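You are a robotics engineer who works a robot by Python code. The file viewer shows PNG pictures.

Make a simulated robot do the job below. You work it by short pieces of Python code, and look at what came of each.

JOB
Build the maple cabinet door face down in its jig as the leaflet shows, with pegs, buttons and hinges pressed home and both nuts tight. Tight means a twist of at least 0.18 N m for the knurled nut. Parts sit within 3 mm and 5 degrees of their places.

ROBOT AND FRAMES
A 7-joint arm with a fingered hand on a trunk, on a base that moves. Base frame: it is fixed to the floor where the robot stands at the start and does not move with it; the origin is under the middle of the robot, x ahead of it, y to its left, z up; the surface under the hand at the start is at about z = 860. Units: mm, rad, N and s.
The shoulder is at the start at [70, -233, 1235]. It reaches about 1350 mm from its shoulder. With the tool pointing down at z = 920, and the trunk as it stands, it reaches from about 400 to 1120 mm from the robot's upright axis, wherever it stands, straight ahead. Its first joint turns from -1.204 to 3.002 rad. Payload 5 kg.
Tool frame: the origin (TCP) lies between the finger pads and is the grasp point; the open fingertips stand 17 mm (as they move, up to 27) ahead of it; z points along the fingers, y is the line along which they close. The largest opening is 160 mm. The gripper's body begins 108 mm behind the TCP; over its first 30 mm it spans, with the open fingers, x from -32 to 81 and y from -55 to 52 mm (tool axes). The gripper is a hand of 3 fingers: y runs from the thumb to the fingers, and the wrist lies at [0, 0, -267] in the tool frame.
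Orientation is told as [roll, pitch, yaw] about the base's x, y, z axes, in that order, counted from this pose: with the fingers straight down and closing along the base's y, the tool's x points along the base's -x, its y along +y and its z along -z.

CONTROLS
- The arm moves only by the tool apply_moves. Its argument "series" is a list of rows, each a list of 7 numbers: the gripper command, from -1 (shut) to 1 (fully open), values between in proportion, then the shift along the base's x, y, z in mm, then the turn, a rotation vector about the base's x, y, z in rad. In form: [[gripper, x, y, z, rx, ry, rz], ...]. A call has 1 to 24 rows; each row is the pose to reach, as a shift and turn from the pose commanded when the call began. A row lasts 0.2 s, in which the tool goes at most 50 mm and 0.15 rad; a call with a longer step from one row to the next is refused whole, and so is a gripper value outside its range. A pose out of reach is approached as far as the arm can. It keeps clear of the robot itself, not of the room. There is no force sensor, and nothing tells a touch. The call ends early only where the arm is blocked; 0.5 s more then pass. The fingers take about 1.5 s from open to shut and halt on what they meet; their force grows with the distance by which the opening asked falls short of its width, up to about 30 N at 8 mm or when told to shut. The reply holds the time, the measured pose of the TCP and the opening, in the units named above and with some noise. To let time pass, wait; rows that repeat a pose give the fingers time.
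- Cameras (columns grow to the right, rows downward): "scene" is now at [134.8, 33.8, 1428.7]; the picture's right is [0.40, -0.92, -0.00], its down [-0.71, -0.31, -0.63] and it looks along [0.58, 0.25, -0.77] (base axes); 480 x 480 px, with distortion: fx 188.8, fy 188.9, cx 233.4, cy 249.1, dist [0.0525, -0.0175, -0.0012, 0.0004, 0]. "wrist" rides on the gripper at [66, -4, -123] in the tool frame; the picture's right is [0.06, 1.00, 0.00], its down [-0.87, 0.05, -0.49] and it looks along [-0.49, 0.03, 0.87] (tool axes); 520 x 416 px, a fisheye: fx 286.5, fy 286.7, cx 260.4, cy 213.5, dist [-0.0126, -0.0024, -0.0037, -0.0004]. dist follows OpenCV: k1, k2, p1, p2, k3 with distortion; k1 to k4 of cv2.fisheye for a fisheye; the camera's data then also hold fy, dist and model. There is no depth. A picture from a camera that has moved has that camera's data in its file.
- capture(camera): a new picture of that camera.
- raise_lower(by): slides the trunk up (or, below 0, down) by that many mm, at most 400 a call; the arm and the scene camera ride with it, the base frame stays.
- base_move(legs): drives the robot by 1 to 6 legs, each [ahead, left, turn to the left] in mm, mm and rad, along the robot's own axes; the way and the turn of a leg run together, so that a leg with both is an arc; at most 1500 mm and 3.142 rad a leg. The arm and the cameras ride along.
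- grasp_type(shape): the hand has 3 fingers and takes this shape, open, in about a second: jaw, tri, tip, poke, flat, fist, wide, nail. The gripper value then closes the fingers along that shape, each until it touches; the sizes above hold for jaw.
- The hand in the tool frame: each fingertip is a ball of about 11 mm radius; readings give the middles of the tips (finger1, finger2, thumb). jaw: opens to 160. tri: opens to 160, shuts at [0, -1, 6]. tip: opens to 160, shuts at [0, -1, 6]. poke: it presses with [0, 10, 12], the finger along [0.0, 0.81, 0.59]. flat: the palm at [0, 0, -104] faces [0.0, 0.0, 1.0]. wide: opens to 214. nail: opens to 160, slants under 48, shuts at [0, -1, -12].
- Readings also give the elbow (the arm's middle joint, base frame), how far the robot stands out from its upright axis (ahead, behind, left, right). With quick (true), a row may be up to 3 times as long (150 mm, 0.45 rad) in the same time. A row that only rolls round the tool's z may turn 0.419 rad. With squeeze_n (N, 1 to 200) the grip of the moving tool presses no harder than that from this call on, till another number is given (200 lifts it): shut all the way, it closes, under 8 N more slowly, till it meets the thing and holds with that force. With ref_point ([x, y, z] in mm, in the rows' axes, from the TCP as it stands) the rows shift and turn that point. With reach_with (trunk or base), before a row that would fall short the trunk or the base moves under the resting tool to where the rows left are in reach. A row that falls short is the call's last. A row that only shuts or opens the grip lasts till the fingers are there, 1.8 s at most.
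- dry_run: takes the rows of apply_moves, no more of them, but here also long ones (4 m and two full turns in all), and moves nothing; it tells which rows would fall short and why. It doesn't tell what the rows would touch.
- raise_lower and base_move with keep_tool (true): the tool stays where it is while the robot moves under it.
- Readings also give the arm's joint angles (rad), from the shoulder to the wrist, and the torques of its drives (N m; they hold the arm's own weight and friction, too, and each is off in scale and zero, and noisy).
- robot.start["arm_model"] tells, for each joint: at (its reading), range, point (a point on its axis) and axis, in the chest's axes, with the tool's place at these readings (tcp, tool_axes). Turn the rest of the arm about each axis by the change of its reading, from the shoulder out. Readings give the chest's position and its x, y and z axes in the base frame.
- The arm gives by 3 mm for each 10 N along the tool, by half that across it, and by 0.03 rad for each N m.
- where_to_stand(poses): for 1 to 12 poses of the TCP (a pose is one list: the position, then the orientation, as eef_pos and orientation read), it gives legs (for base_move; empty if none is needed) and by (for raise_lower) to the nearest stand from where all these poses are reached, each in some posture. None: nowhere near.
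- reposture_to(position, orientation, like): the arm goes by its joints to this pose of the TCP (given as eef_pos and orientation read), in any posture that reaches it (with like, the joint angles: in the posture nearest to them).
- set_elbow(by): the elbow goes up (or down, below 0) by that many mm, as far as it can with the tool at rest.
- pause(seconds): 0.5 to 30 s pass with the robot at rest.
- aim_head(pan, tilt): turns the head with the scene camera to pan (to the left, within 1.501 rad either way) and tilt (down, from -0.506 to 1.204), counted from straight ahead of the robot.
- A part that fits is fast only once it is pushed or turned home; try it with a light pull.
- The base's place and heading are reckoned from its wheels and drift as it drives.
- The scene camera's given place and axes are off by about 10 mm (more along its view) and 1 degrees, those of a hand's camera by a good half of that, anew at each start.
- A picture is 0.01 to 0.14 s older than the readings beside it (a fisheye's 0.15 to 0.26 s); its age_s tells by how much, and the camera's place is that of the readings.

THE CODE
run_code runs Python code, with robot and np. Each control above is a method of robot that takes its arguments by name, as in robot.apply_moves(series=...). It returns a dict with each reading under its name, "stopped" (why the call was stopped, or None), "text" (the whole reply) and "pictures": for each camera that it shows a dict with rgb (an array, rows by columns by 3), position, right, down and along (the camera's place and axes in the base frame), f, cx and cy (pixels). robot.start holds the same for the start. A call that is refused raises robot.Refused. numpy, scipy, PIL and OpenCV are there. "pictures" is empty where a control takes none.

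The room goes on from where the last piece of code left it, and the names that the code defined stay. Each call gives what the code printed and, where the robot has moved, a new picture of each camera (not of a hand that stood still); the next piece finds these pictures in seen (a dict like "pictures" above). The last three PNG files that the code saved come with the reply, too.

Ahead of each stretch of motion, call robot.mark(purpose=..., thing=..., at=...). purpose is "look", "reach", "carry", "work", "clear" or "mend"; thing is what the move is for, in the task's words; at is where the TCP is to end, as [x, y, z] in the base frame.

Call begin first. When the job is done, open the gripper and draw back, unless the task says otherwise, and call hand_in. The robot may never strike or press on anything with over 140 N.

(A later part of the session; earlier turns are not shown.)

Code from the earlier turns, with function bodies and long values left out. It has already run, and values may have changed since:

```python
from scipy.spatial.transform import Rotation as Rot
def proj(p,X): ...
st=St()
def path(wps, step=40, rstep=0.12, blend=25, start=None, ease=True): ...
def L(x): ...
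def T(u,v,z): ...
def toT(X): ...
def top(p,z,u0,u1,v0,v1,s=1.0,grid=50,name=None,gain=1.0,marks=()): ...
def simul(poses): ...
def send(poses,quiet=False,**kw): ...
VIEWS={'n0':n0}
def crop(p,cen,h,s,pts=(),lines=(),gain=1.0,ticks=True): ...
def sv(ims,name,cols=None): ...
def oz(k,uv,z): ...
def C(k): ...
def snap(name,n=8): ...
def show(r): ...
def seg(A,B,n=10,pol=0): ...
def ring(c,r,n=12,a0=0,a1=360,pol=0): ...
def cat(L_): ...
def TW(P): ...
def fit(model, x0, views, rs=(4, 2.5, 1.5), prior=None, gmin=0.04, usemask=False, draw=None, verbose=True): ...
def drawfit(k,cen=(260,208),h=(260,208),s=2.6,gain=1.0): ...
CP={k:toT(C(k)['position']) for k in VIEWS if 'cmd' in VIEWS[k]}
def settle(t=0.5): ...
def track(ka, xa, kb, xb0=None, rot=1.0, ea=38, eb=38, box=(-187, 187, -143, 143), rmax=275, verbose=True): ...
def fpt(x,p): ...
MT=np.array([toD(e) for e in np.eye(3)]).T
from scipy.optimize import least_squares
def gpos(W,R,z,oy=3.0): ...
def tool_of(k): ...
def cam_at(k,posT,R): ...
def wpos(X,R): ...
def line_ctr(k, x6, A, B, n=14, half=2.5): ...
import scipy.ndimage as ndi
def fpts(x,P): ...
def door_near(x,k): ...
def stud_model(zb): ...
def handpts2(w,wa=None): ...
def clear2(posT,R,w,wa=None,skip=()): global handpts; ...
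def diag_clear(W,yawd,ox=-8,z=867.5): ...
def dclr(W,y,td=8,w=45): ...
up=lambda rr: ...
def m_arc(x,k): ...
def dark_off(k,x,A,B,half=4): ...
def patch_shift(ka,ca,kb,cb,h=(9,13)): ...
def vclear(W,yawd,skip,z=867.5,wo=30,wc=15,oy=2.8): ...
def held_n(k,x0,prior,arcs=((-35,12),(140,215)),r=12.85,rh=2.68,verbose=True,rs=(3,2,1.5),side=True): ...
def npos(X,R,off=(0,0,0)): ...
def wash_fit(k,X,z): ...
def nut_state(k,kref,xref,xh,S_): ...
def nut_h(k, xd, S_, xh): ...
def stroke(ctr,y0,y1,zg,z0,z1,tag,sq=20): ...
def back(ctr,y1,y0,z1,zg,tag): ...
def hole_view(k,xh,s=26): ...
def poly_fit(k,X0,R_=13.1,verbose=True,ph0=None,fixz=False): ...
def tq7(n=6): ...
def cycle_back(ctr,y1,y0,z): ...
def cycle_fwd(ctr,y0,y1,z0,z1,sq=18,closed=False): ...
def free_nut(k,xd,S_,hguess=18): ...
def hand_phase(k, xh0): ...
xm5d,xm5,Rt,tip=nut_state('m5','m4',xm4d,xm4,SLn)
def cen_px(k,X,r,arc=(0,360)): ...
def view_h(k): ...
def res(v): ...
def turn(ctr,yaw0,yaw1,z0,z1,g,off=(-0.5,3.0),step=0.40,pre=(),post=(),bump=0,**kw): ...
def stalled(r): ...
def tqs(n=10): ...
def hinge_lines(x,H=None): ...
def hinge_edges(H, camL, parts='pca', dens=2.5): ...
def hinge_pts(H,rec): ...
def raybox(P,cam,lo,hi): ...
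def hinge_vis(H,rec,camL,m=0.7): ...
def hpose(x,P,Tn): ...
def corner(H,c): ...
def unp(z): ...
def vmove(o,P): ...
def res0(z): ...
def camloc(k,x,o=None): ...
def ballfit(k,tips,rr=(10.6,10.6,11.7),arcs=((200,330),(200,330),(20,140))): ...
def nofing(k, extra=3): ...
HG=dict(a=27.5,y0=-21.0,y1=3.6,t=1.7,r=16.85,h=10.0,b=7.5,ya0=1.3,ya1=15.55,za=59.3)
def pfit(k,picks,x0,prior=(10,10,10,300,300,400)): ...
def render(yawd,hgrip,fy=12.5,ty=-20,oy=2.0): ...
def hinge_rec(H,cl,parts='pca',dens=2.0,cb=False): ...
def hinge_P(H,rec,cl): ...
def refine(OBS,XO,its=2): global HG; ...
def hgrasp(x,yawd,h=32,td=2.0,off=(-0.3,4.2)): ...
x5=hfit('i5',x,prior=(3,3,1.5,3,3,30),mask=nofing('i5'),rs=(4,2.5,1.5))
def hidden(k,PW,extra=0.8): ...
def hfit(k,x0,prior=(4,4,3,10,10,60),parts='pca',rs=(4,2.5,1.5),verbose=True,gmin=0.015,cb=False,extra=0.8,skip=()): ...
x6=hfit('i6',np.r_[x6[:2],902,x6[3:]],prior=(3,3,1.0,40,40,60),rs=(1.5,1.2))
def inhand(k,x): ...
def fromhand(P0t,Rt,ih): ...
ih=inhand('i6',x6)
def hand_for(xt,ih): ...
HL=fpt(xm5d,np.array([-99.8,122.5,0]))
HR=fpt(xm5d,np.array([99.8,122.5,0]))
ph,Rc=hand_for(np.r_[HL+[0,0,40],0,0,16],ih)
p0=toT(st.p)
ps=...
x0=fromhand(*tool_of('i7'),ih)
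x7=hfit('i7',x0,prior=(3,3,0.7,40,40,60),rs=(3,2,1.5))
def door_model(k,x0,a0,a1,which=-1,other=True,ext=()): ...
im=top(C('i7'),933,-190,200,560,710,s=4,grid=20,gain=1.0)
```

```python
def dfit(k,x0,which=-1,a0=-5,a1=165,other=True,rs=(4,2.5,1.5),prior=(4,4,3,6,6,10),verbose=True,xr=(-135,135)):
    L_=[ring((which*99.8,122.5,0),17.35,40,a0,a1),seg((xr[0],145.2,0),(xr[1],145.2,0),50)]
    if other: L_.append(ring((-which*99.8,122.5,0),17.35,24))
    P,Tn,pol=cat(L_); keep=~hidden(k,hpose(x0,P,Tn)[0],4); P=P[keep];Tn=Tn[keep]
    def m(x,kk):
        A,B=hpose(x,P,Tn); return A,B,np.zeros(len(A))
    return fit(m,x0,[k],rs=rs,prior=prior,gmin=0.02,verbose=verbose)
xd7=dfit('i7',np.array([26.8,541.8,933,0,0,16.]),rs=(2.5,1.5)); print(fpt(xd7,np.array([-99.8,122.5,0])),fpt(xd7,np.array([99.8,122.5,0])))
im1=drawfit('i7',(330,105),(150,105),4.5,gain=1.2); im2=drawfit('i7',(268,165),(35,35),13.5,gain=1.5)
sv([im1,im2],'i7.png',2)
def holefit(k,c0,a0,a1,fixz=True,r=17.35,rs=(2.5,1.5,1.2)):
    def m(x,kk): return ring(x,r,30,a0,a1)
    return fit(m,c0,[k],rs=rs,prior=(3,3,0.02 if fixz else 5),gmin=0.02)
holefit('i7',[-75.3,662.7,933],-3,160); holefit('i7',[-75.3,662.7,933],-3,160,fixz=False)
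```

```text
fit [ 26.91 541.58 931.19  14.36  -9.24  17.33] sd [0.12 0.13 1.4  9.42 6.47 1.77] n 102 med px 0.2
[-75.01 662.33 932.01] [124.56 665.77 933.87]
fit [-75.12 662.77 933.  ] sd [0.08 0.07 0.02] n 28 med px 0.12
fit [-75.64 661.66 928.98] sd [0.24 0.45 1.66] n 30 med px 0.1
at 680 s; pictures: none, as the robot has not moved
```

```python
xm=x7.copy(); xm[3:]=[5,10,30]
ih=inhand('i7',xm)
HLn=np.array([-75.2,662.6,932.8])
ph,Rc=hand_for(np.r_[HLn+[0,0,15],0,0,17],ih); print(ph)
ps=path([(T(*(ph+[0,0,8])),Rc,-1),(T(*ph),Rc,-1)],step=10,blend=3)
send(ps,squeeze_n=15,quiet=True); show(settle()); snap('i8',12); CP['i8']=toT(C('i8')['position'])
x8=hfit('i8',fromhand(*tool_of('i8'),ih),prior=(3,3,0.7,40,40,60),rs=(2,1.5,1.2)); print(inhand('i8',x8)[0])
im1=drawfit('i8',(275,190),(70,70),6,gain=1.5)
xd8=track('i7',np.r_[26.9,541.7,932.8,0,0,17.3],'i8',box=(-187,187,-60,143)); h8=fpt(xd8,np.array([-99.8,122.5,0])); h7=fpt(np.r_[26.9,541.7,932.8,0,0,17.3],np.array([-99.8,122.5,0])); print(h7,h8,HLn+h8-h7)
sv([im1,crop(C('i8'),(265,178),(30,30),14,gain=1.7),crop(C('i8'),(265,178),(30,30),14,gain=1.7,lines=[TW(ring(HLn+h8-h7,17.35,40)[0])])],'i8.png',3)
```

```text
[-80.71 674.69 982.93]
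t 681.8 cmd [-80.71 674.69 982.93] read-cmd [-3.1  1.5  0.5] fk-cmd [-2.4 -4.1 26.6] rot [ 4. -1.  7.] w 11.7 elb 123.0 q [ 2.33 -0.05 -2.08  1.5  -1.21  0.81 -1.32] tq [46.75, 13.69, 12.78, -10.5, -0.37, 0.19, 0.18]
i8 cam-cmd [-5.18  2.12  0.74] read-cmd [-3.08  1.55  0.47] fk-cmd [-2.36 -4.13 26.56] tips [[15.2, 14.2, 5.2], [-14.7, 13.8, 5.1], [-0.1, -14.0, 2.9]] w 11.7
fit [-76.11 662.94 948.52  -0.92  21.9  -10.31] sd [0.11 0.17 0.37 3.12 2.48 9.47] n 53 med px 0.19
[-5.1   8.18 35.36]
track [ 26.32 542.2  931.78  -1.08   2.11  18.17] n 46480 med 0.34 rms 3.7
[-75.   662.46 932.8 ] [-75.68 662.86 931.86] [-75.88 663.01 931.86]
at 682 s; pictures: scene, wrist
```

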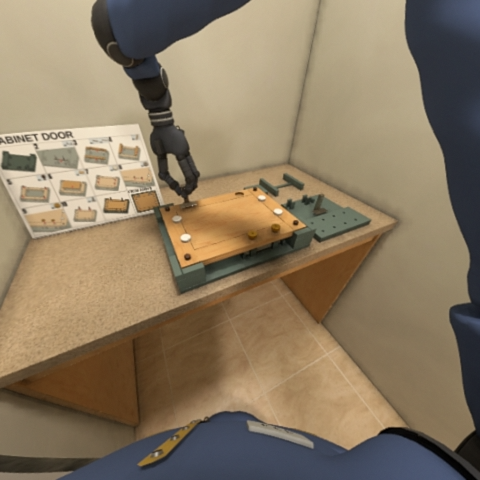

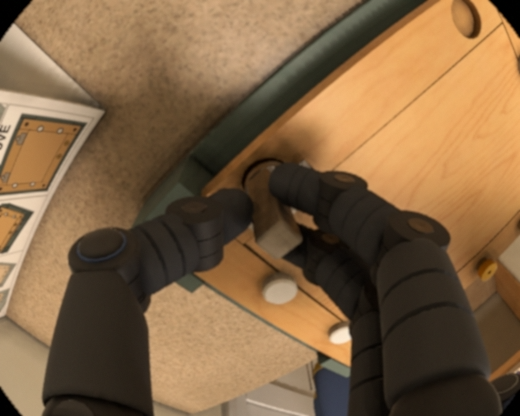

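View /workdir/runs/start0/i8.png

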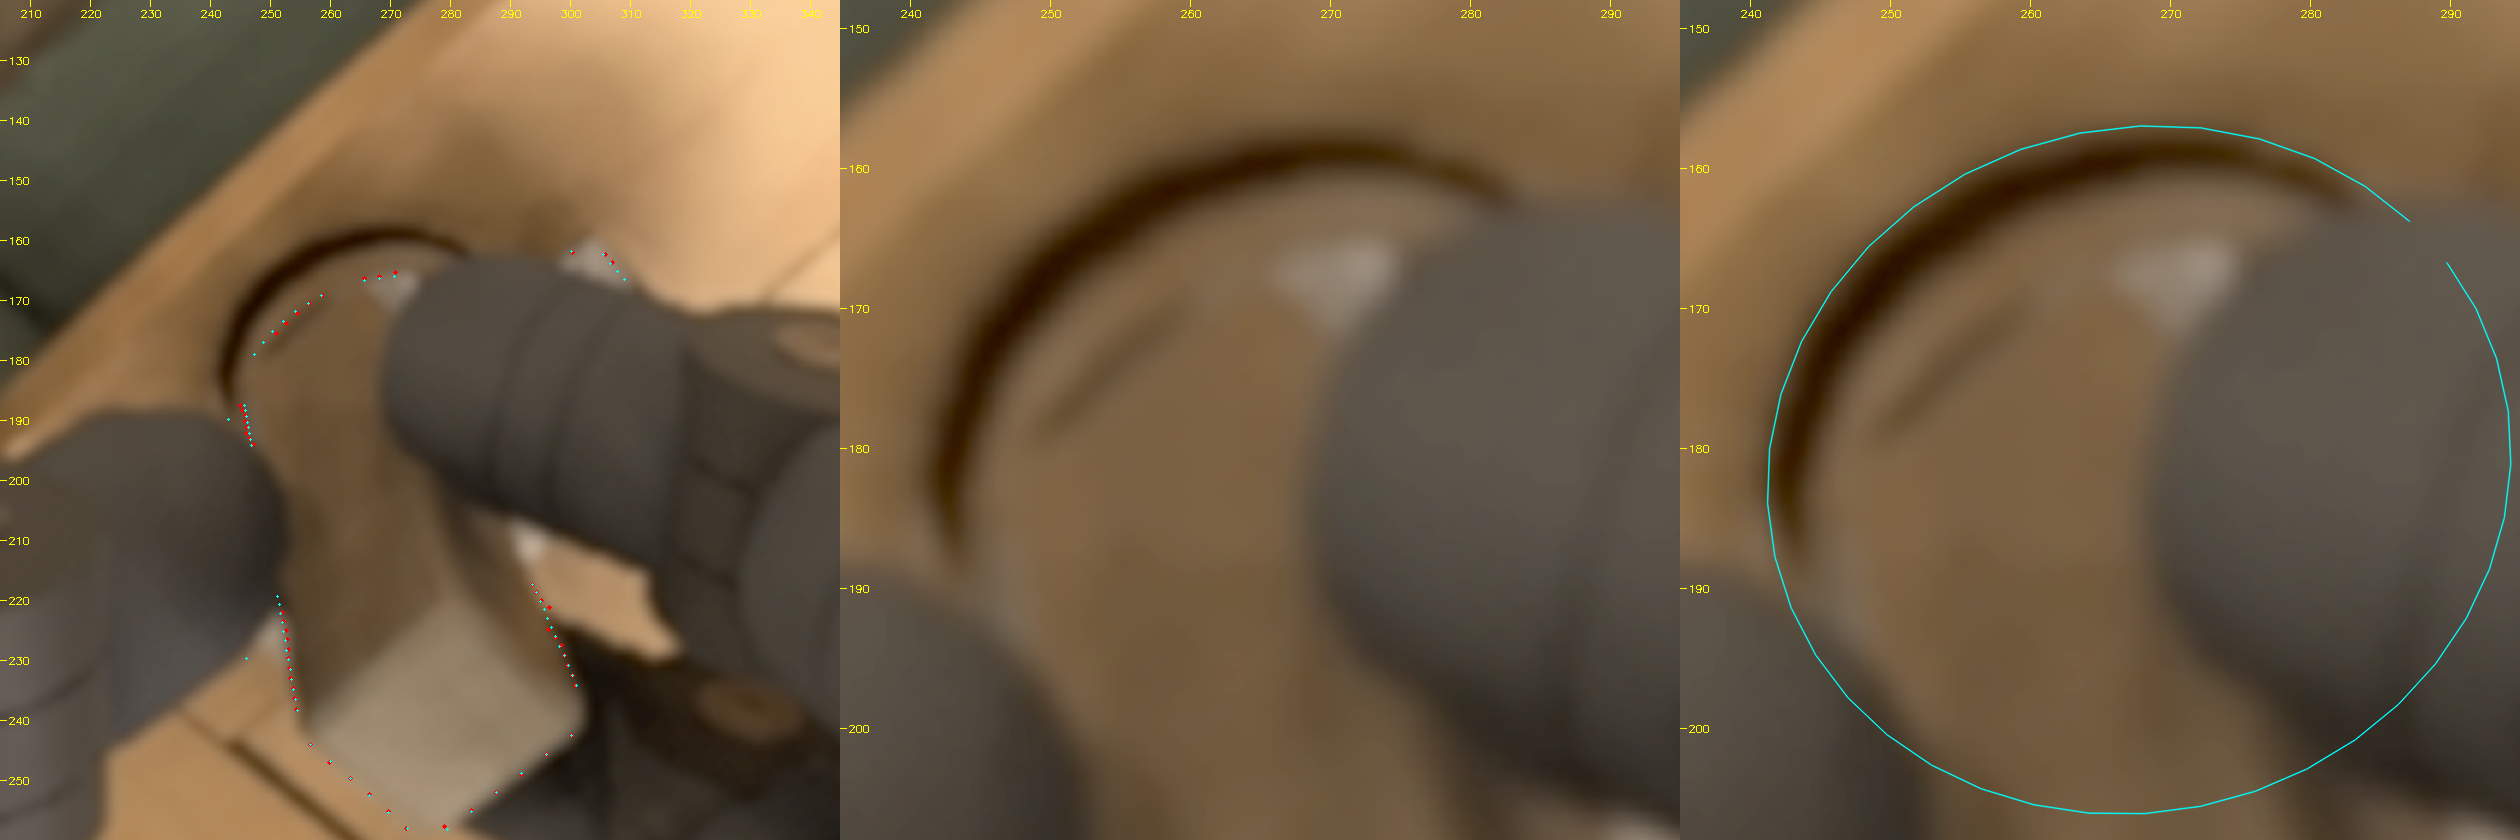

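```python
def gapfit(k,hole,cupb,a0=22,a1=140,rc=16.85):
    # outer and inner edge of the dark gap, by their polarity
    out=[]
    for c,r_,sgn in ((hole,17.35,1),(cupb,rc,-1)):
        p=C(k); P,Tn,_=ring(c,r_,36,a0,a1); uv=proj(p,TW(P)); n=proj(p,TW(P+(P-c)/r_*.5))-uv; n/=np.linalg.norm(n,axis=1)[:,None]
        im=p['rgb'].astype(float).sum(2); s=np.arange(-3.5,3.51,.1); M=[]
        for u,nn in zip(uv,n):
            pr=ndi.map_coordinates(im,(u[None]+s[:,None]*nn).T[::-1],order=3); g=np.gradient(pr)*sgn; M.append(u+nn*s[g.argmax()])
        X=np.array([oz(k,m,c[2]) for m in M])
        sol=least_squares(lambda q:np.hypot(X[:,0]-q[0],X[:,1]-q[1])-r_,c[:2],loss='soft_l1',f_scale=.15); out.append(sol.x); print('centre',sol.x.round(2),'res',np.abs(sol.fun).mean().round(2),'radial',(np.hypot(*(X[:,:2]-c[:2]).T)-r_)[::4].round(1))
    return out
cb=hpose(x8,np.array([[0,0,-12.2]]),np.zeros((1,3)))[0][0]; print(cb)
gapfit('i8',np.array([-75.88,663.0,931.9]),cb)
```

```text
[-76.38 662.93 936.32]
centre [-76.19 662.79] res 0.08 radial [-0.3 -0.5 -0.3 -0.7 -0.3 -0.2 -0.1  0.   0. ]
centre [-75.41 661.9 ] res 0.09 radial [ 0.3  0.2 -0.1 -0.6 -0.9 -1.  -1.2 -1.4 -1.2]
at 682 s; pictures: none, as the robot has not moved
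```

```python
xm=x8.copy(); xm[3:]=[2,17,12]; ih=inhand('i8',xm)
cbm=hpose(xm,np.array([[0,0,-12.2]]),np.zeros((1,3)))[0][0]
tg=np.r_[cbm[:2]+[-0.6,0.35],xm[2]]
ph,Rc=hand_for(np.r_[tg,0,0,17],ih); print(ph-toT(st.p))
send([(T(*(ph-[0,0,d])),Rc,-1) for d in (1.0,3.5,6,7.8)],squeeze_n=15,quiet=True); show(settle()); snap('i9',12); CP['i9']=toT(C('i9')['position'])
x9=hfit('i9',fromhand(*tool_of('i9'),ih),prior=(3,3,0.7,40,40,60),rs=(2,1.5,1.2)); print(inhand('i9',x9)[0])
im1=drawfit('i9',(275,190),(70,70),6,gain=1.5)
xd9=track('i8',xd8,'i9',box=(-187,187,-60,143)); h9=fpt(xd9,np.array([-99.8,122.5,0])); HLc=np.array([-76.2,662.8,931.9])+h9-h8; print(HLc)
sv([im1,crop(C('i9'),(265,178),(30,30),14,gain=1.7)],'i9.png',2)
```

```text
[-1.45  0.41 -0.11]
t 683.6 cmd [-82.17 675.1  975.02] read-cmd [-1.5  1.3  3.2] fk-cmd [-2.  -3.6 29. ] rot [-1.  1. -1.] w 11.9 elb 114.0 q [ 2.33 -0.07 -2.08  1.49 -1.22  0.81 -1.33] tq [42.66, 11.67, 10.97, -7.5, -0.45, 0.9, 0.19]
i9 cam-cmd [-2.23  1.15  3.5 ] read-cmd [-1.46  1.29  3.18] fk-cmd [-1.96 -3.65 29.03] tips [[15.2, 14.2, 5.2], [-14.6, 12.7, 5.3], [-0.1, -14.0, 2.9]] w 11.9
fit [-76.66 665.66 940.05  32.62  -5.09 -19.64] sd [0.11 0.21 0.46 4.3  3.56 9.28] n 39 med px 0.27
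[-3.26  6.64 35.88]
track [ 25.55 541.03 928.59  -1.38   4.64  14.34] n 47923 med 0.34 rms 5.44
[-76.51 662.02 928.92]
at 684 s; pictures: scene, wrist, i9.png
```

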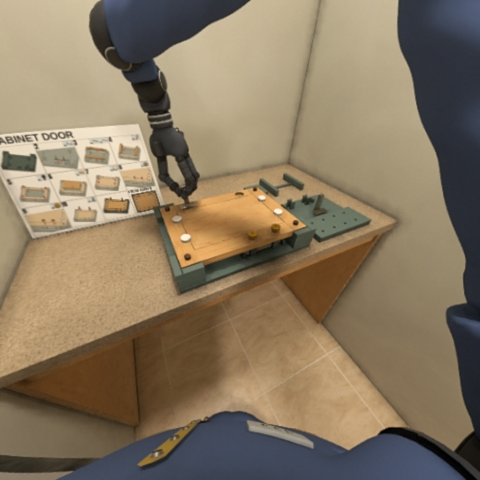

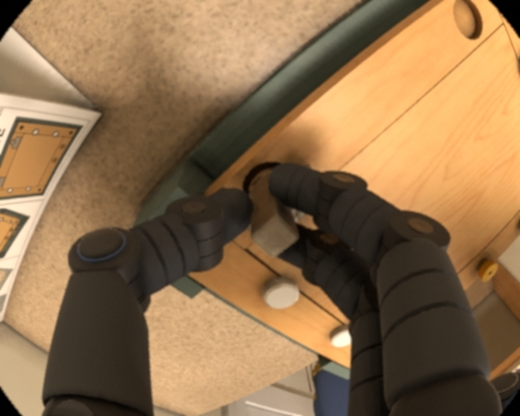

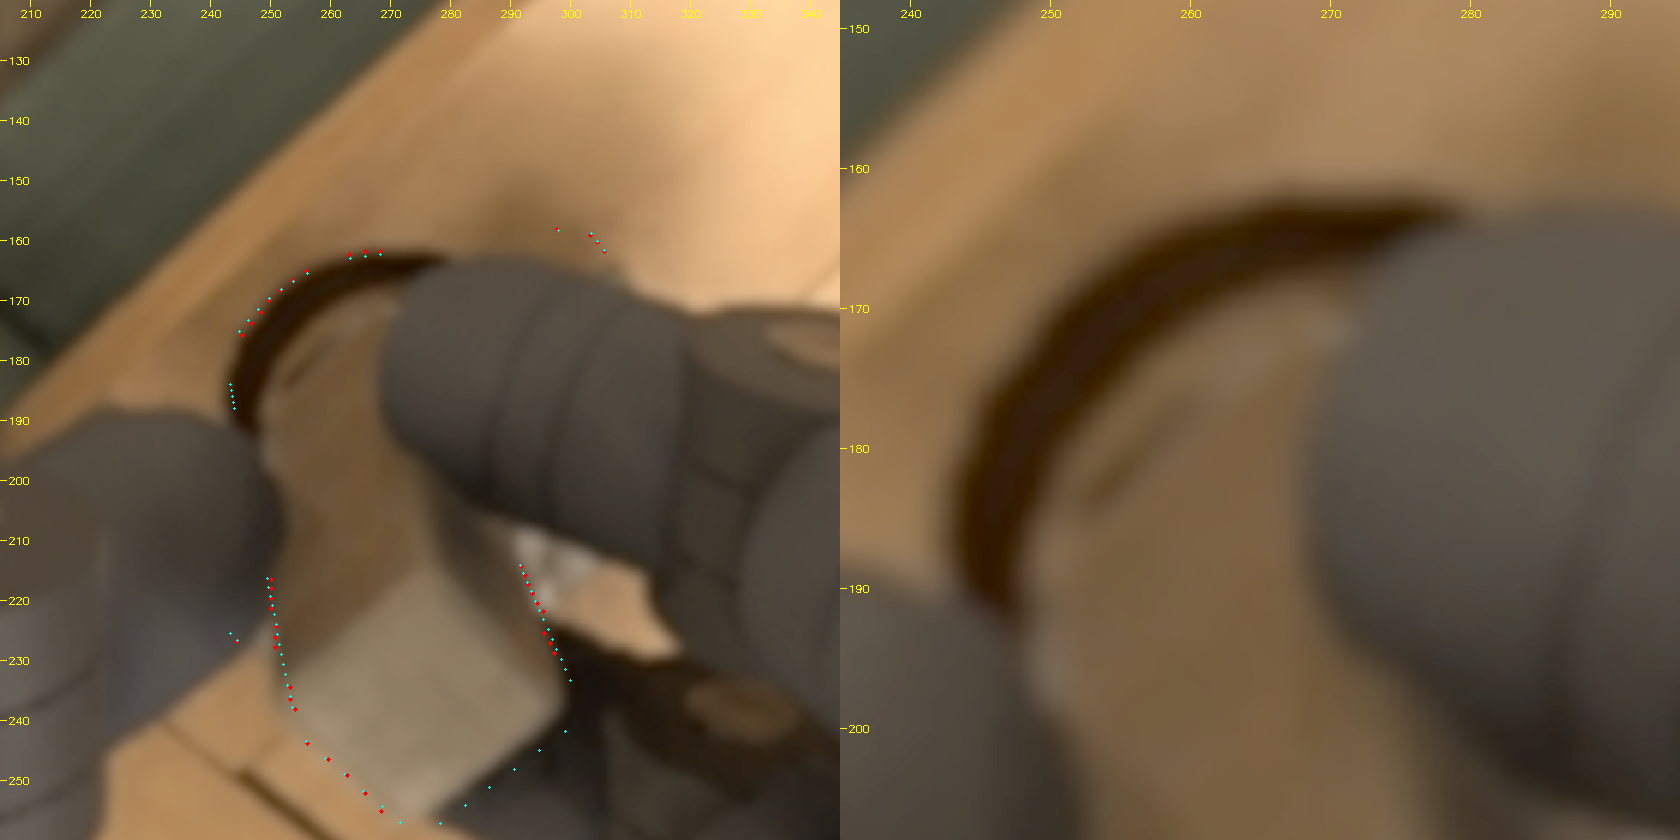

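```python
HG['h']=10.4
def hfit2(k,x0,prior=(3,3,0.7,60,60,40),rs=(3,2,1.5),a0=20,a1=150,verbose=True):
    # arm outline, plate, and the cup's lower edge against the dark gap
    cl=camloc(k,x0); rec=[q for q in hinge_rec(HG,cl,'pa',dens=1.2) if not(q[0]=='av' and q[1]<0.3)]+[('cb',np.radians(a),{}) for a in np.arange(a0,a1,4)]
    P0,T0=hinge_P(HG,rec,cl); keep=~hidden(k,hpose(x0,P0,T0)[0],0.8); P0=P0[keep];T0=T0[keep]
    def m(x,kk):
        P,Tn=hpose(x,P0,T0); return P,Tn,np.zeros(len(P))
    return fit(m,x0,[k],rs=rs,prior=prior,gmin=0.015,verbose=verbose)
x8b=hfit2('i8',x8,rs=(1.5,1.2)); im0=drawfit('i8',(275,205),(60,60),7,gain=1.6)
x9=hfit2('i9',np.array([-77.2,660.5,940.3,-70,20,0]),rs=(2,1.5,1.2)); print(inhand('i9',x9)[0], hpose(x9,np.array([[0,0,-12.2]]),np.zeros((1,3)))[0][0])
sv([im0,drawfit('i9',(275,205),(60,60),7,gain=1.6)],'i9.png',2)
```

```text
fit [-76.02 662.38 948.42  -9.09  19.94  -3.22] sd [0.11 0.2  0.33 2.64 2.55 8.9 ] n 50 med px 0.14
fit [-77.52 661.99 939.15 -39.95  10.73  20.79] sd [ 0.14  0.17  0.45  2.91  2.79 14.25] n 56 med px 0.19
[-6.48  8.51 36.95] [-77.65 661.51 926.96]
at 684 s; pictures: i9.png
```

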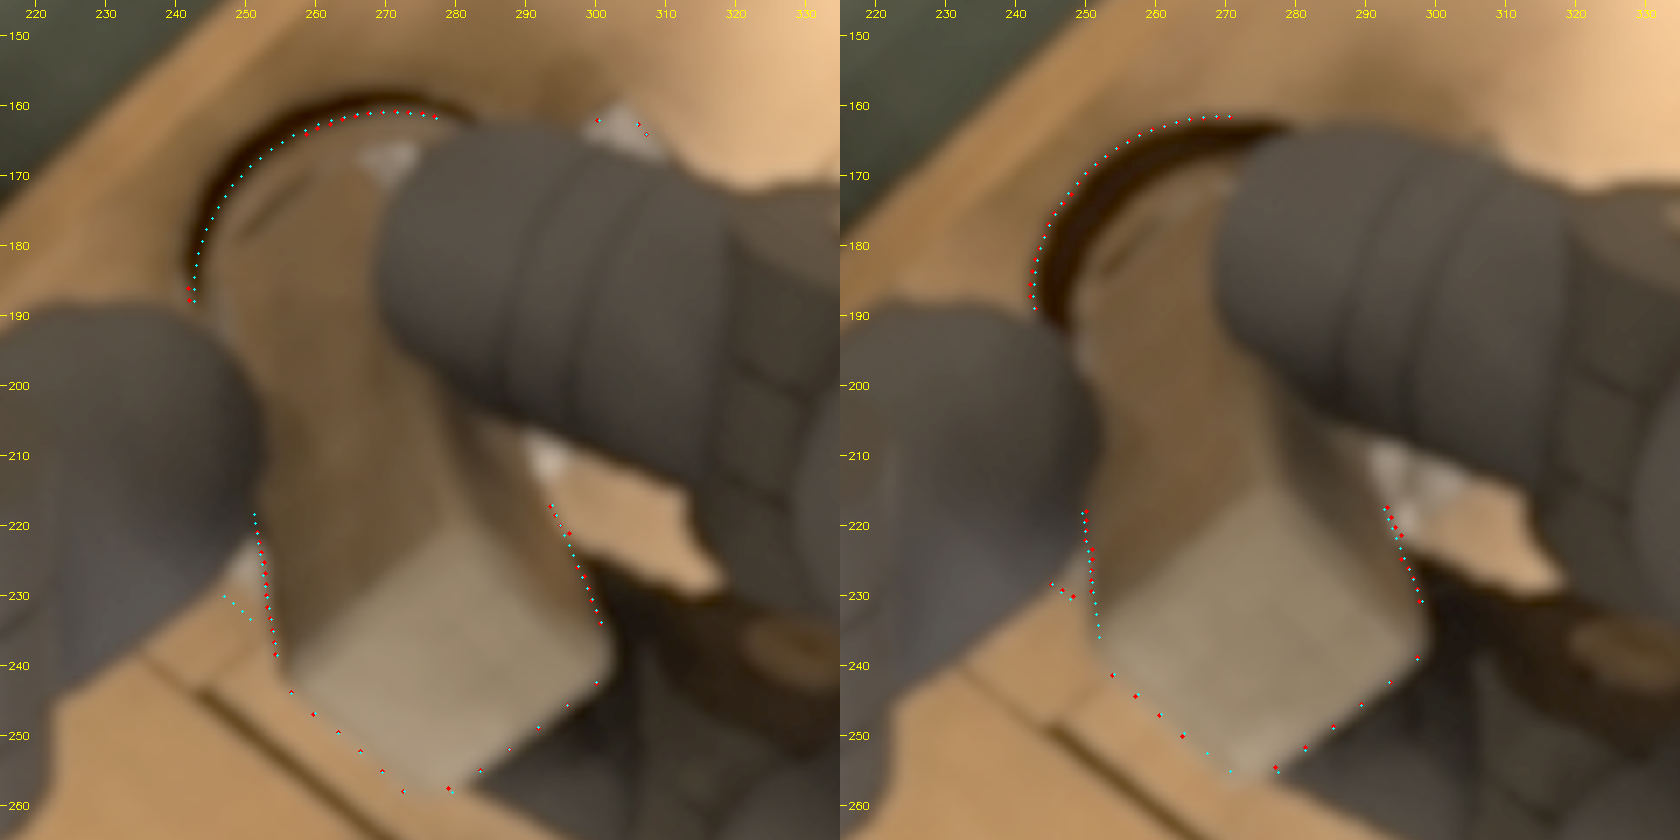

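```python
def hfit2(k,x0,prior=(3,3,0.7,60,60,40),rs=(3,2,1.5),a0=20,a1=140,verbose=True,pol=1):
    cl=camloc(k,x0); rec=[q for q in hinge_rec(HG,cl,'pa',dens=1.2) if not(q[0]=='av' and q[1]<0.3)]+[('cb',np.radians(a),{}) for a in np.arange(a0,a1,4)]
    P0,T0=hinge_P(HG,rec,cl); po=np.array([pol*(q[0]=='cb') for q in rec]); keep=~hidden(k,hpose(x0,P0,T0)[0],0.8); P0=P0[keep];T0=T0[keep]; po=po[keep]
    def m(x,kk):
        P,Tn=hpose(x,P0,T0); return P,Tn,po
    return fit(m,x0,[k],rs=rs,prior=prior,gmin=0.015,verbose=verbose)
ims=[]
for pol in (1,-1):
    x9=hfit2('i9',np.array([-77.2,659.5,940.3,-110,20,10]),rs=(3,2,1.5,1.2),pol=pol); print(inhand('i9',x9)[0], hpose(x9,np.array([[0,0,-12.2]]),np.zeros((1,3)))[0][0]); ims.append(drawfit('i9',(275,205),(60,60),7,gain=1.6))
sv(ims,'i9.png',2)
```

```text
fit [-76.17 661.98 941.1  -63.92 -11.14 -12.79] sd [ 0.29  0.22  0.46  4.48  5.31 14.76] n 39 med px 0.25
[-5.51  9.68 35.13] [-76.04 661.2  928.93]
fit [ -77.12  658.7   942.06 -127.54    8.11    1.2 ] sd [ 0.13  0.19  0.46  2.55  2.81 12.43] n 54 med px 0.14
[-8.5  11.43 34.32] [-77.21 657.15 929.96]
at 684 s; pictures: i9.png
```

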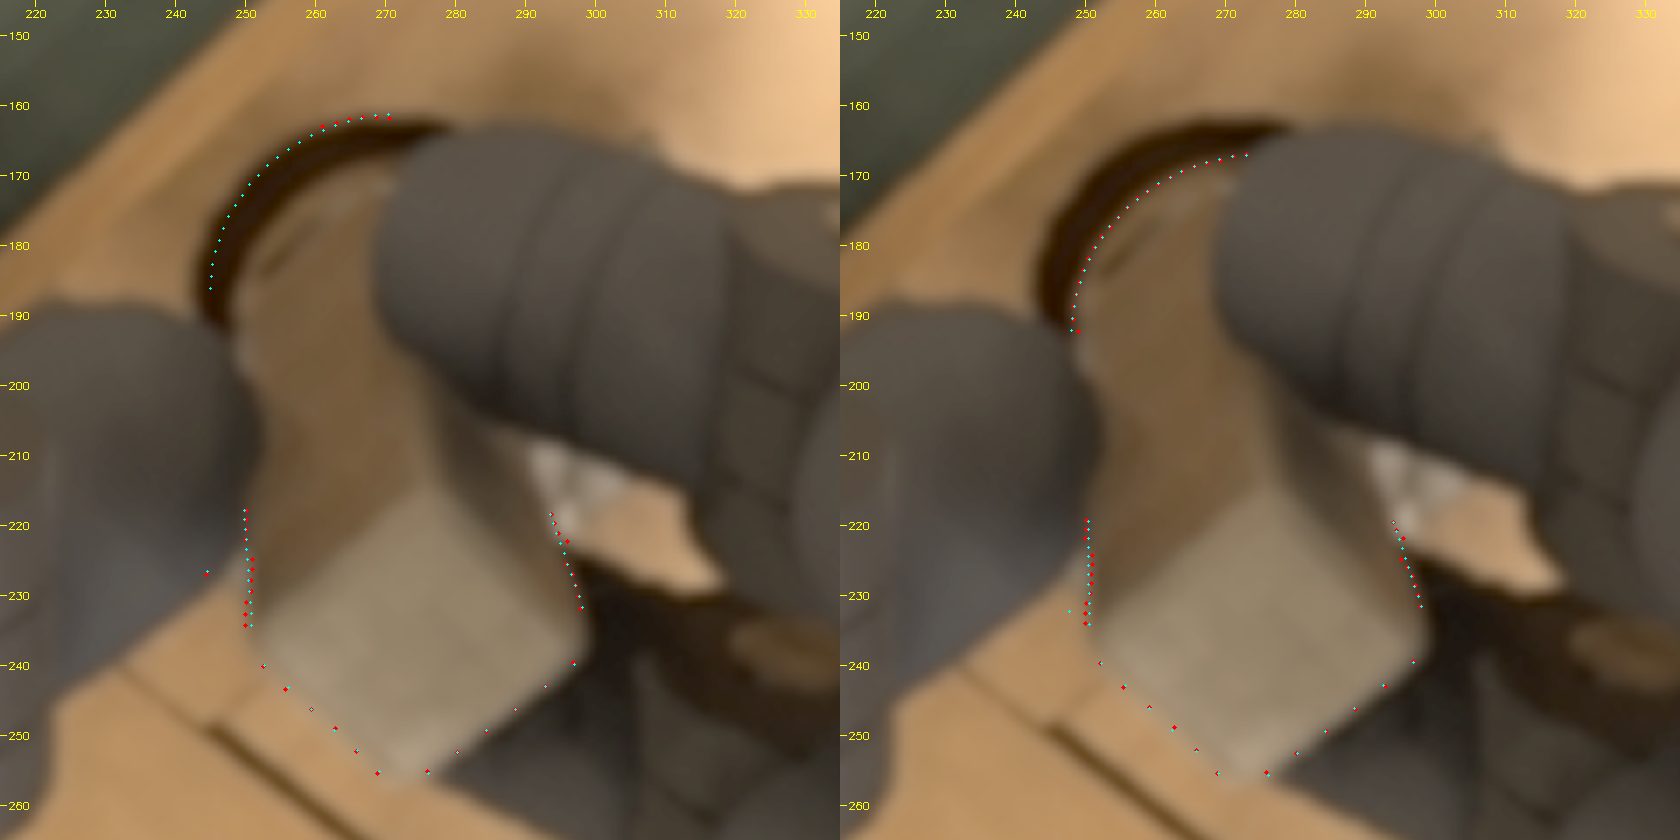

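```python
ih=inhand('i9',x9)
def aim(cbot,tilt,ih):
    xt=np.r_[0,0,0,tilt]; xt[:3]=np.array(cbot)-hpose(xt,np.array([[0,0,-12.2]]),np.zeros((1,3)))[0][0]; return hand_for(xt,ih)
ph,Rc=aim([-76.2,663.5,935.6],[35,0,17],ih); p0=toT(st.p); print(ph-p0)
robot.mark(purpose='mend',thing='first hinge',at=L(T(*ph)))
def slerp(Ra,Rb,t): return Rot.from_rotvec(Rot.from_matrix(Rb@Ra.T).as_rotvec()*t).as_matrix()@Ra
R0_=st.R
ps=[(T(*(p0+[0,0,4])),R0_,-1),(T(*(p0+[0,0,9])),R0_,-1)]+[(T(*((p0+[0,0,9])*(1-t)+ph*t+[0,0,dz])),slerp(R0_,Rc,t),-1) for t,dz in ((0.3,1),(0.7,2),(1,2),(1,0))]
send(ps,squeeze_n=25,quiet=True); show(settle()); snap('i10',12); CP['i10']=toT(C('i10')['position'])
xd10=track('i8',xd8,'i10',box=(-187,187,-60,143)); h10=fpt(xd10,np.array([-99.8,122.5,0])); HLc=np.array([-76.2,662.8,931.9])+h10-h8; print(HLc)
x10=hfit2('i10',fromhand(*tool_of('i10'),ih),rs=(3,2,1.5,1.2),pol=-1); cbf=lambda x:hpose(x,np.array([[0,0,-12.2]]),np.zeros((1,3)))[0][0]; print(inhand('i10',x10)[0],cbf(x10))
sv([drawfit('i10',(275,205),(60,60),7,gain=1.6),crop(C('i10'),(268,182),(30,30),14,gain=1.7,lines=[TW(ring(HLc,17.35,40)[0])])],'i10.png',2)
```

```text
[ 0.66 -1.33  7.11]
t 685.7 cmd [-81.5  673.77 982.13] read-cmd [-2.1  1.1  0.9] fk-cmd [-2.4 -4.3 26.7] rot [2. 2. 4.] w 9.9 elb 150.0 q [ 2.35  0.01 -2.03  1.64 -1.13  0.62 -1.2 ] tq [45.14, 11.81, 13.35, -10.79, -0.32, 0.02, 0.21]
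i10 cam-cmd [-3.11  0.55  0.03] read-cmd [-2.13  1.13  0.87] fk-cmd [-2.41 -4.26 26.66] tips [[14.8, 13.9, 5.9], [-15.0, 13.3, 4.7], [0.0, -11.7, 3.4]] w 9.9
track [ 25.87 542.1  931.15  -1.97   4.37  16.27] n 43457 med 0.36 rms 4.86
[-76.42 662.9  931.39]
fit [-75.03 665.39 948.81  62.36  21.53 107.68] sd [ 0.14  0.11  0.45  3.24  2.99 24.58] n 39 med px 0.13
[-5.89 10.45 32.85] [-75.33 666.13 936.63]
at 686 s; pictures: scene, wrist, i10.png
```

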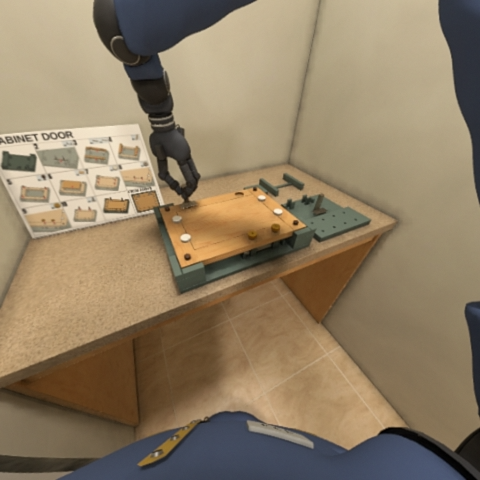

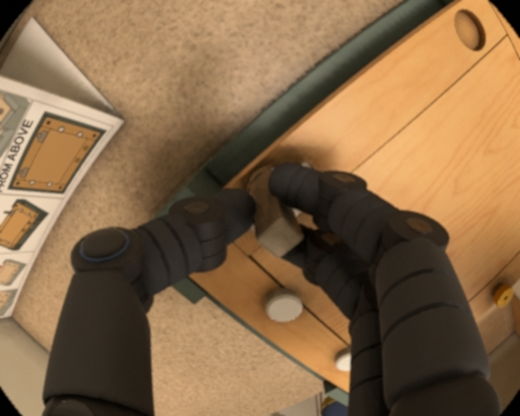

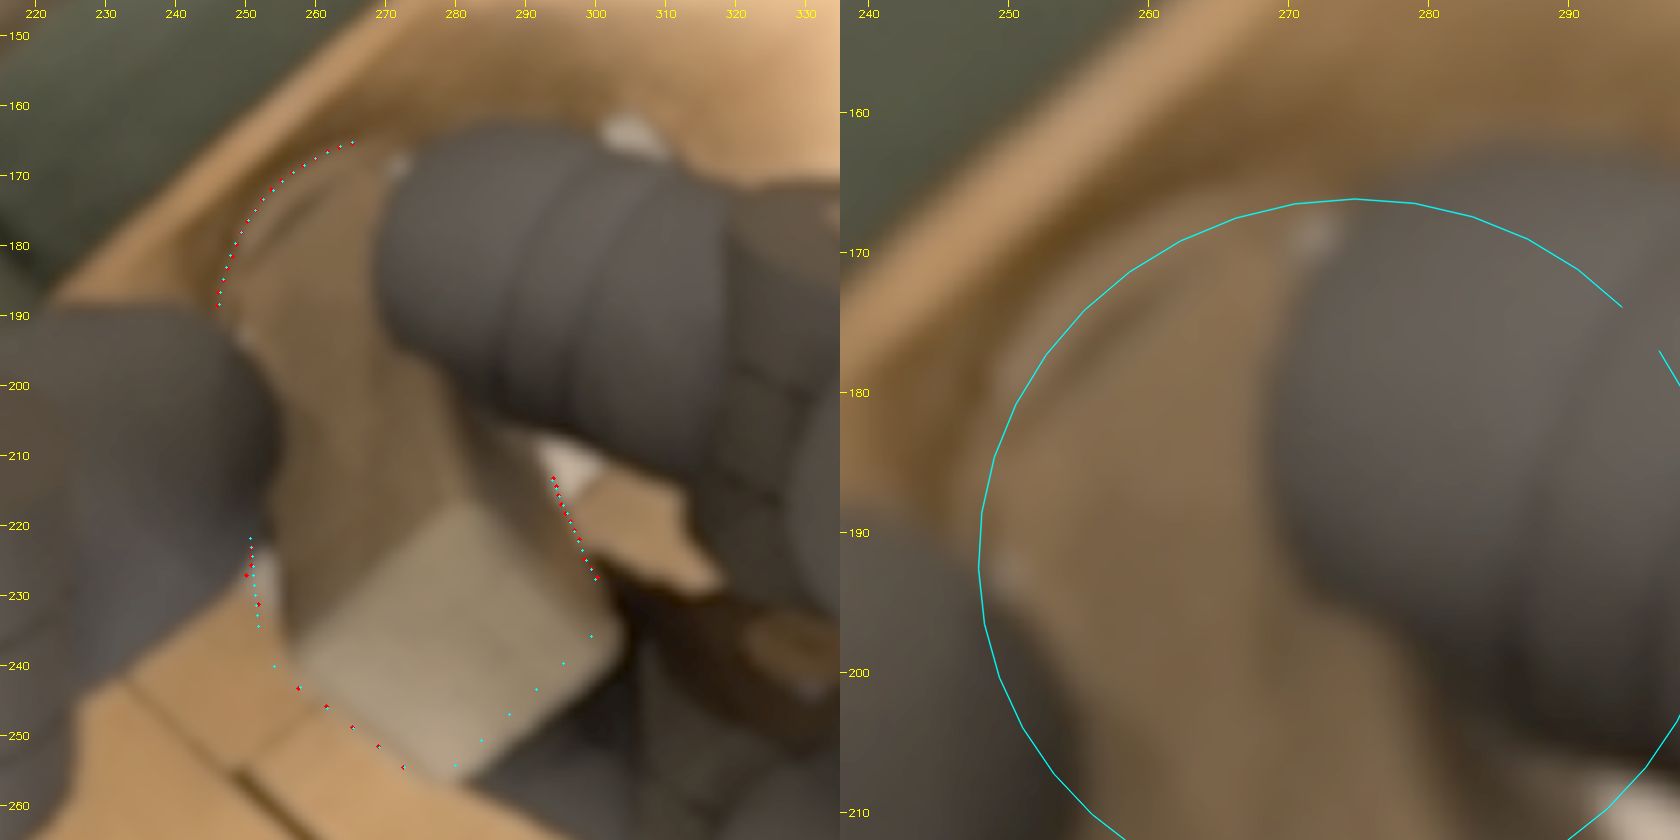

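```python
def toppick(k,Lp,Tp,Rp_,Bp,cupc,x0,prior=(3,3,1,150,150,80)):
    # rough start from the four rounded corners of the arm's top
    d=HG['rr']*0.45; z=HG['za']-0.9
    P=np.array([[-HG['b']+d,HG['ya1']-d,z],[HG['b']-d,HG['ya1']-d,z],[HG['b']-d,HG['ya0']+d,z],[-HG['b']+d,HG['ya0']+d,z]]); U=np.array([Lp,Tp,Rp_,Bp]); x0=np.array(x0,float)
    s=least_squares(lambda x:np.r_[((proj(C(k),TW(hpose(x,P,P)[0]))-U)/0.7).ravel(),(cbf(x)[:2]-cupc)/0.3,(x-x0)/prior],x0,x_scale='jac'); return s.x
xi=toppick('i10',(256.5,238.5),(281,215.5),(304.5,236.5),(277.5,257.5),[-75.3,666.0],fromhand(*tool_of('i10'),ih)); print(xi)
x10=hfit2('i10',xi,rs=(2,1.5,1.2),pol=-1); print(inhand('i10',x10)[0],cbf(x10))
P0t,Rt=tool_of('i10')
for hh in (28,32): print('corners in tool',(hpose(x10,np.array([[-7.2,15.1,hh],[7.2,1.6,hh],[7.2,15.1,hh],[-7.2,1.6,hh]]),np.zeros((4,3)))[0]-P0t)@Rt)
sv([drawfit('i10',(275,205),(60,60),7,gain=1.6),crop(C('i10'),(275,205),(60,60),7,gain=1.6,lines=hinge_lines(x10))],'i10.png',2)
```

```text
[-75.06 664.94 948.12  82.87  17.46  52.23]
fit [-75.37 664.66 946.28  98.04   7.28  28.38] sd [ 0.1   0.1   0.44  2.51  2.27 12.93] n 50 med px 0.14
[-6.97 10.72 35.25] [-75.47 665.85 934.14]
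corners in tool [[ 0.38 -2.97  6.57]
 [ 1.2  16.69  8.12]
 [10.64  7.03  8.04]
 [-9.05  6.69  6.65]]
corners in tool [[ 0.66 -2.67  2.59]
 [ 1.48 16.99  4.15]
 [10.91  7.34  4.07]
 [-8.77  6.99  2.67]]
at 686 s; pictures: i10.png
```

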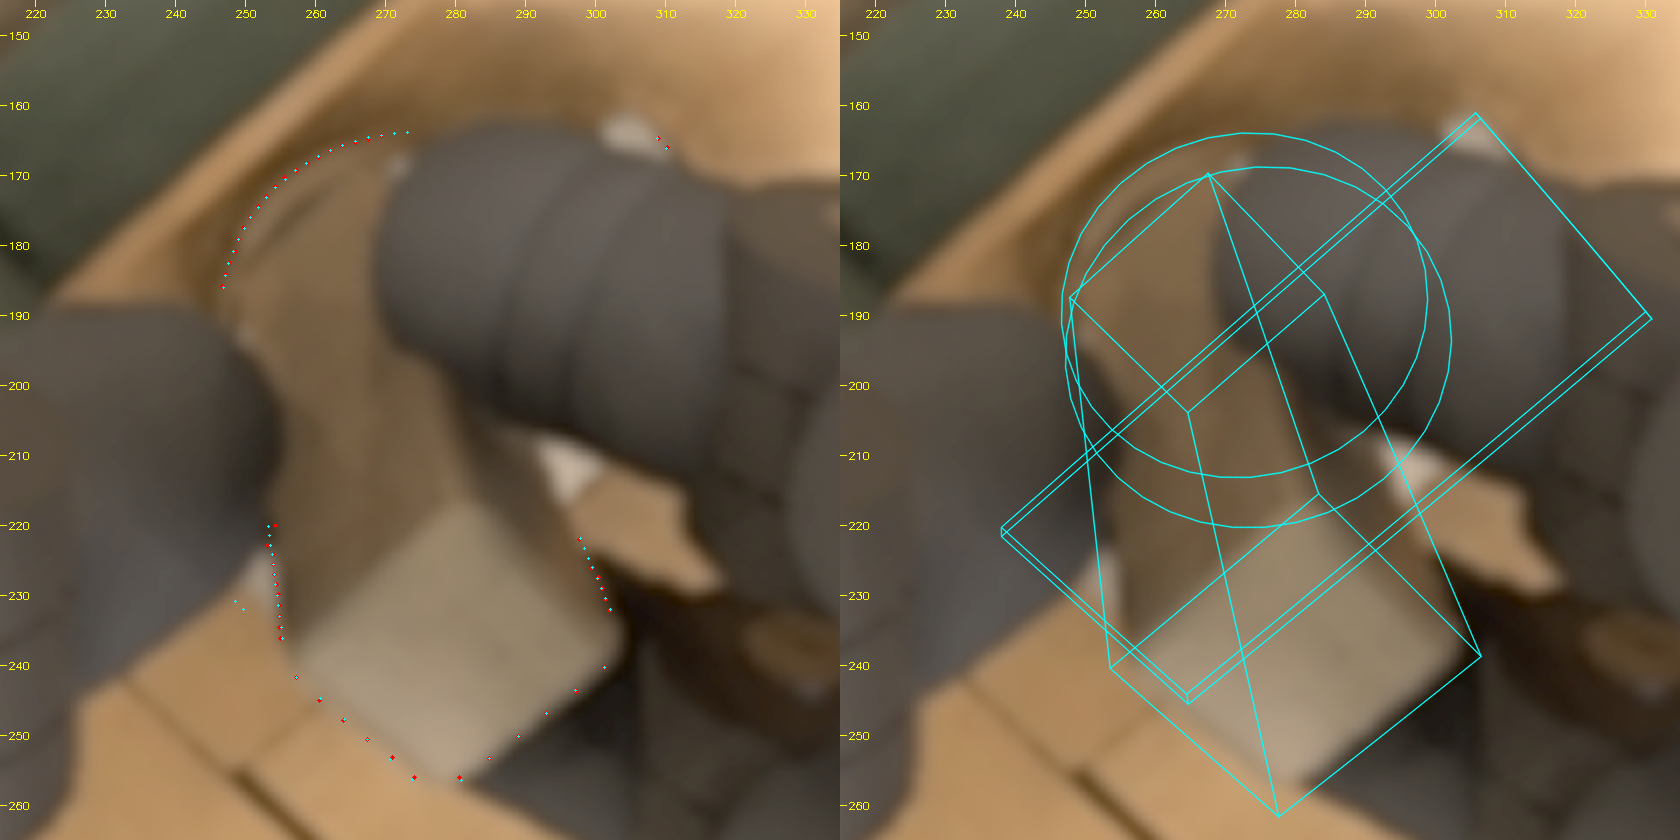

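```python
ih=inhand('i10',x10)
robot.mark(purpose='work',thing='first hinge',at=L(T(-81,672,968)))
ps=[]
for cb_,tl in (([-76.2,664.6,933.6],80),([-76.3,664.3,932.0],70),([-76.3,664.0,930.6],68),([-76.3,663.2,930.0],64),([-76.3,662.4,929.4],60),([-76.3,662.1,928.6],55)):
    ph,Rc=aim(cb_,[tl,3,20],ih); ps.append((T(*ph),Rc,-1)); print(ph.round(1))
send(ps,squeeze_n=25,quiet=True); show(settle()); snap('i11',12); CP['i11']=toT(C('i11')['position'])
xd11=track('i10',xd10,'i11',box=(-187,187,-60,143)); h11=fpt(xd11,np.array([-99.8,122.5,0])); HLc=np.array([-76.2,662.8,931.9])+h11-h8; print(HLc)
x11=hfit2('i11',fromhand(*tool_of('i11'),ih),rs=(3,2,1.5,1.2),pol=0); print(inhand('i11',x11)[0],cbf(x11))
sv([drawfit('i11',(275,205),(60,60),7,gain=1.6),crop(C('i11'),(268,182),(30,30),14,gain=1.7)],'i11.png',2)
```

```text
[-82.2 672.8 980.7]
[-82.2 673.2 979.6]
[-82.2 673.2 977.5]
[-82.2 672.4 977.5]
[-82.2 671.5 976.5]
[-82.2 671.7 975.4]
t 687.6 cmd [-82.21 671.69 975.4 ] read-cmd [-3.   0.5  1.5] fk-cmd [-2.6 -4.  27.5] rot [ 4. -2.  4.] w 9.9 elb 142.0 q [ 2.34 -0.01 -2.04  1.62 -1.15  0.65 -1.21] tq [44.77, 11.89, 12.79, -8.73, -0.56, 0.7, 0.19]
i11 cam-cmd [-4.45  1.76 -0.12] read-cmd [-3.02  0.49  1.5 ] fk-cmd [-2.57 -3.99 27.5 ] tips [[14.8, 13.9, 5.9], [-15.0, 13.3, 4.7], [0.0, -11.7, 3.4]] w 9.9
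track [ 26.3  541.77 931.02  -2.37   3.24  17.03] n 46189 med 0.31 rms 6.41
[-76.09 662.49 931.1 ]
fit [-76.32 659.52 940.12  35.14  13.92  29.18] sd [ 0.12  0.12  0.4   2.47  2.41 12.88] n 43 med px 0.17
[-8.23 11.54 35.03] [-76.49 659.94 927.93]
at 688 s; pictures: scene, wrist, i11.png
```

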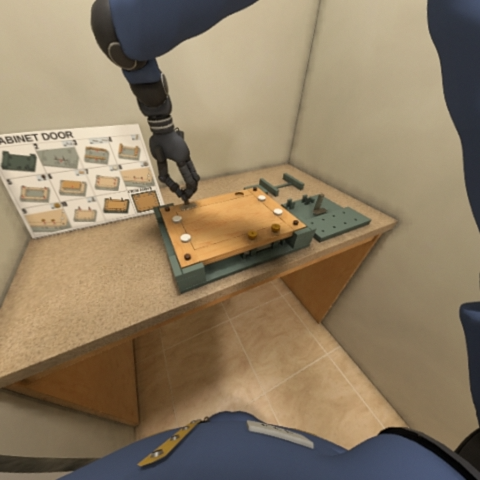

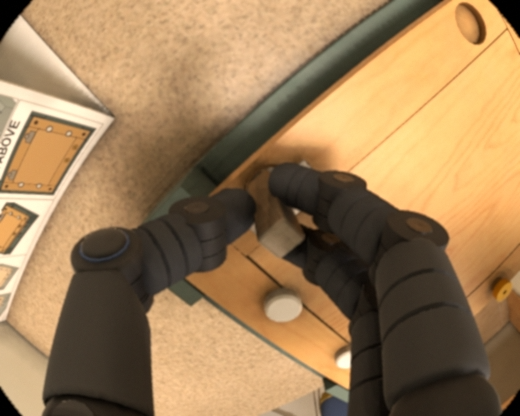

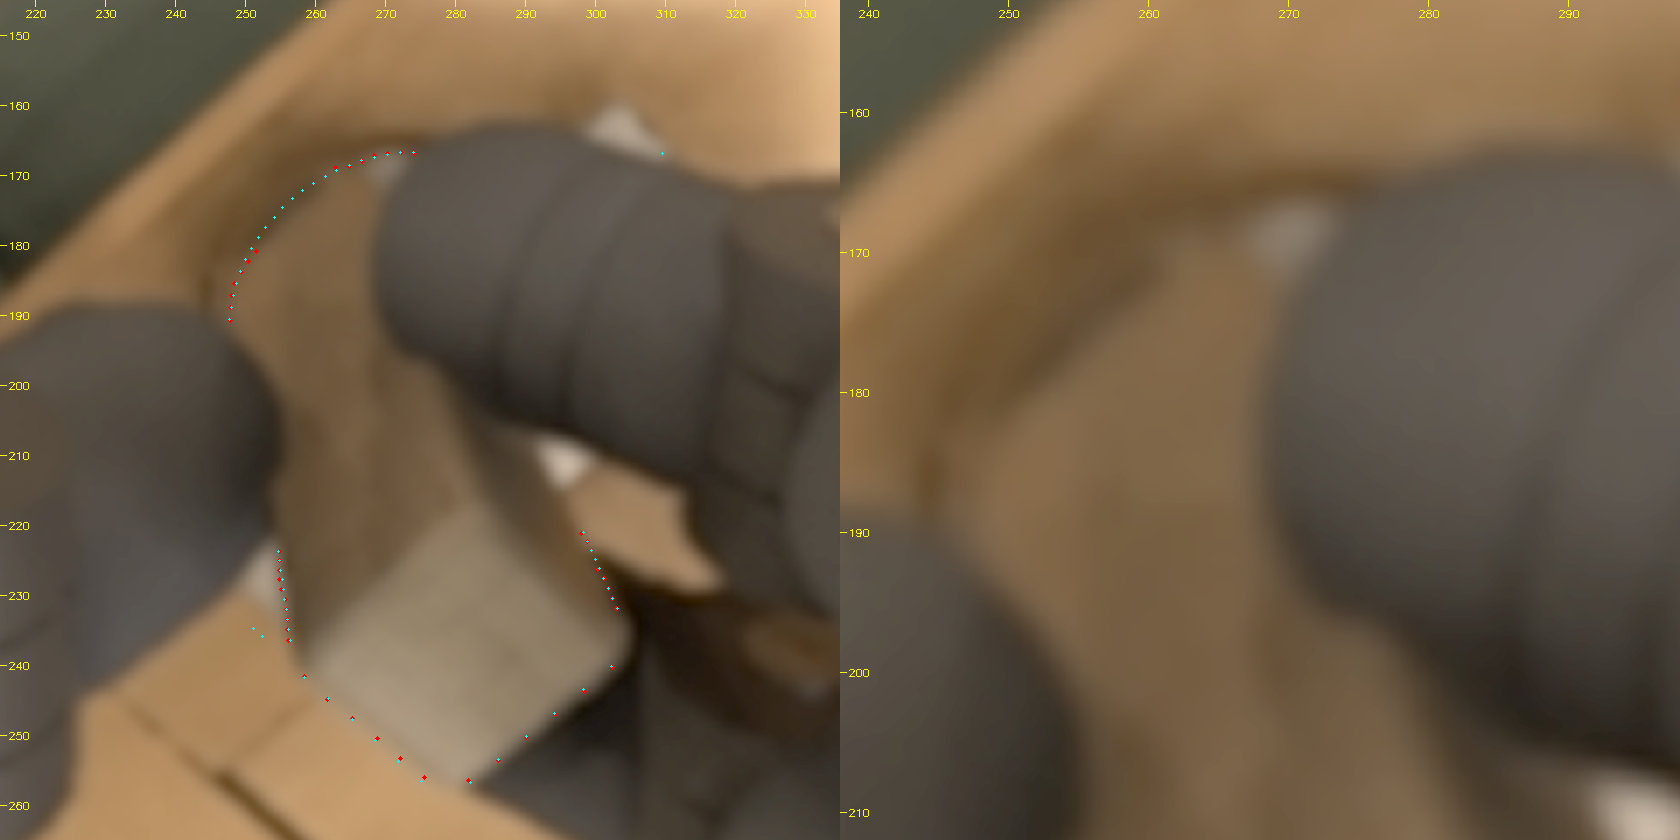

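```python
xi=toppick('i11',(257.5,238.5),(282,215.5),(305.3,236),(278.5,257.5),[-76.1,662.3],fromhand(*tool_of('i11'),ih)); print(xi)
x11=hfit('i11',xi,prior=(3,3,0.7,60,60,40),rs=(2,1.5,1.2)); print(inhand('i11',x11)[0],cbf(x11))
sv([drawfit('i11',(275,205),(60,60),7,gain=1.6),crop(C('i11'),(275,205),(60,60),7,gain=1.6,lines=hinge_lines(x11)+[TW(ring(HLc,17.35,40)[0])])],'i11.png',2)
```

```text
[-75.86 661.62 941.31  52.73  18.28  48.94]
fit [-76.03 661.22 940.11  64.8    9.88  26.85] sd [ 0.18  0.14  0.52  3.49  3.98 12.85] n 36 med px 0.18
[-6.83 10.55 35.14] [-76.16 662.   927.94]
at 688 s; pictures: i11.png
```

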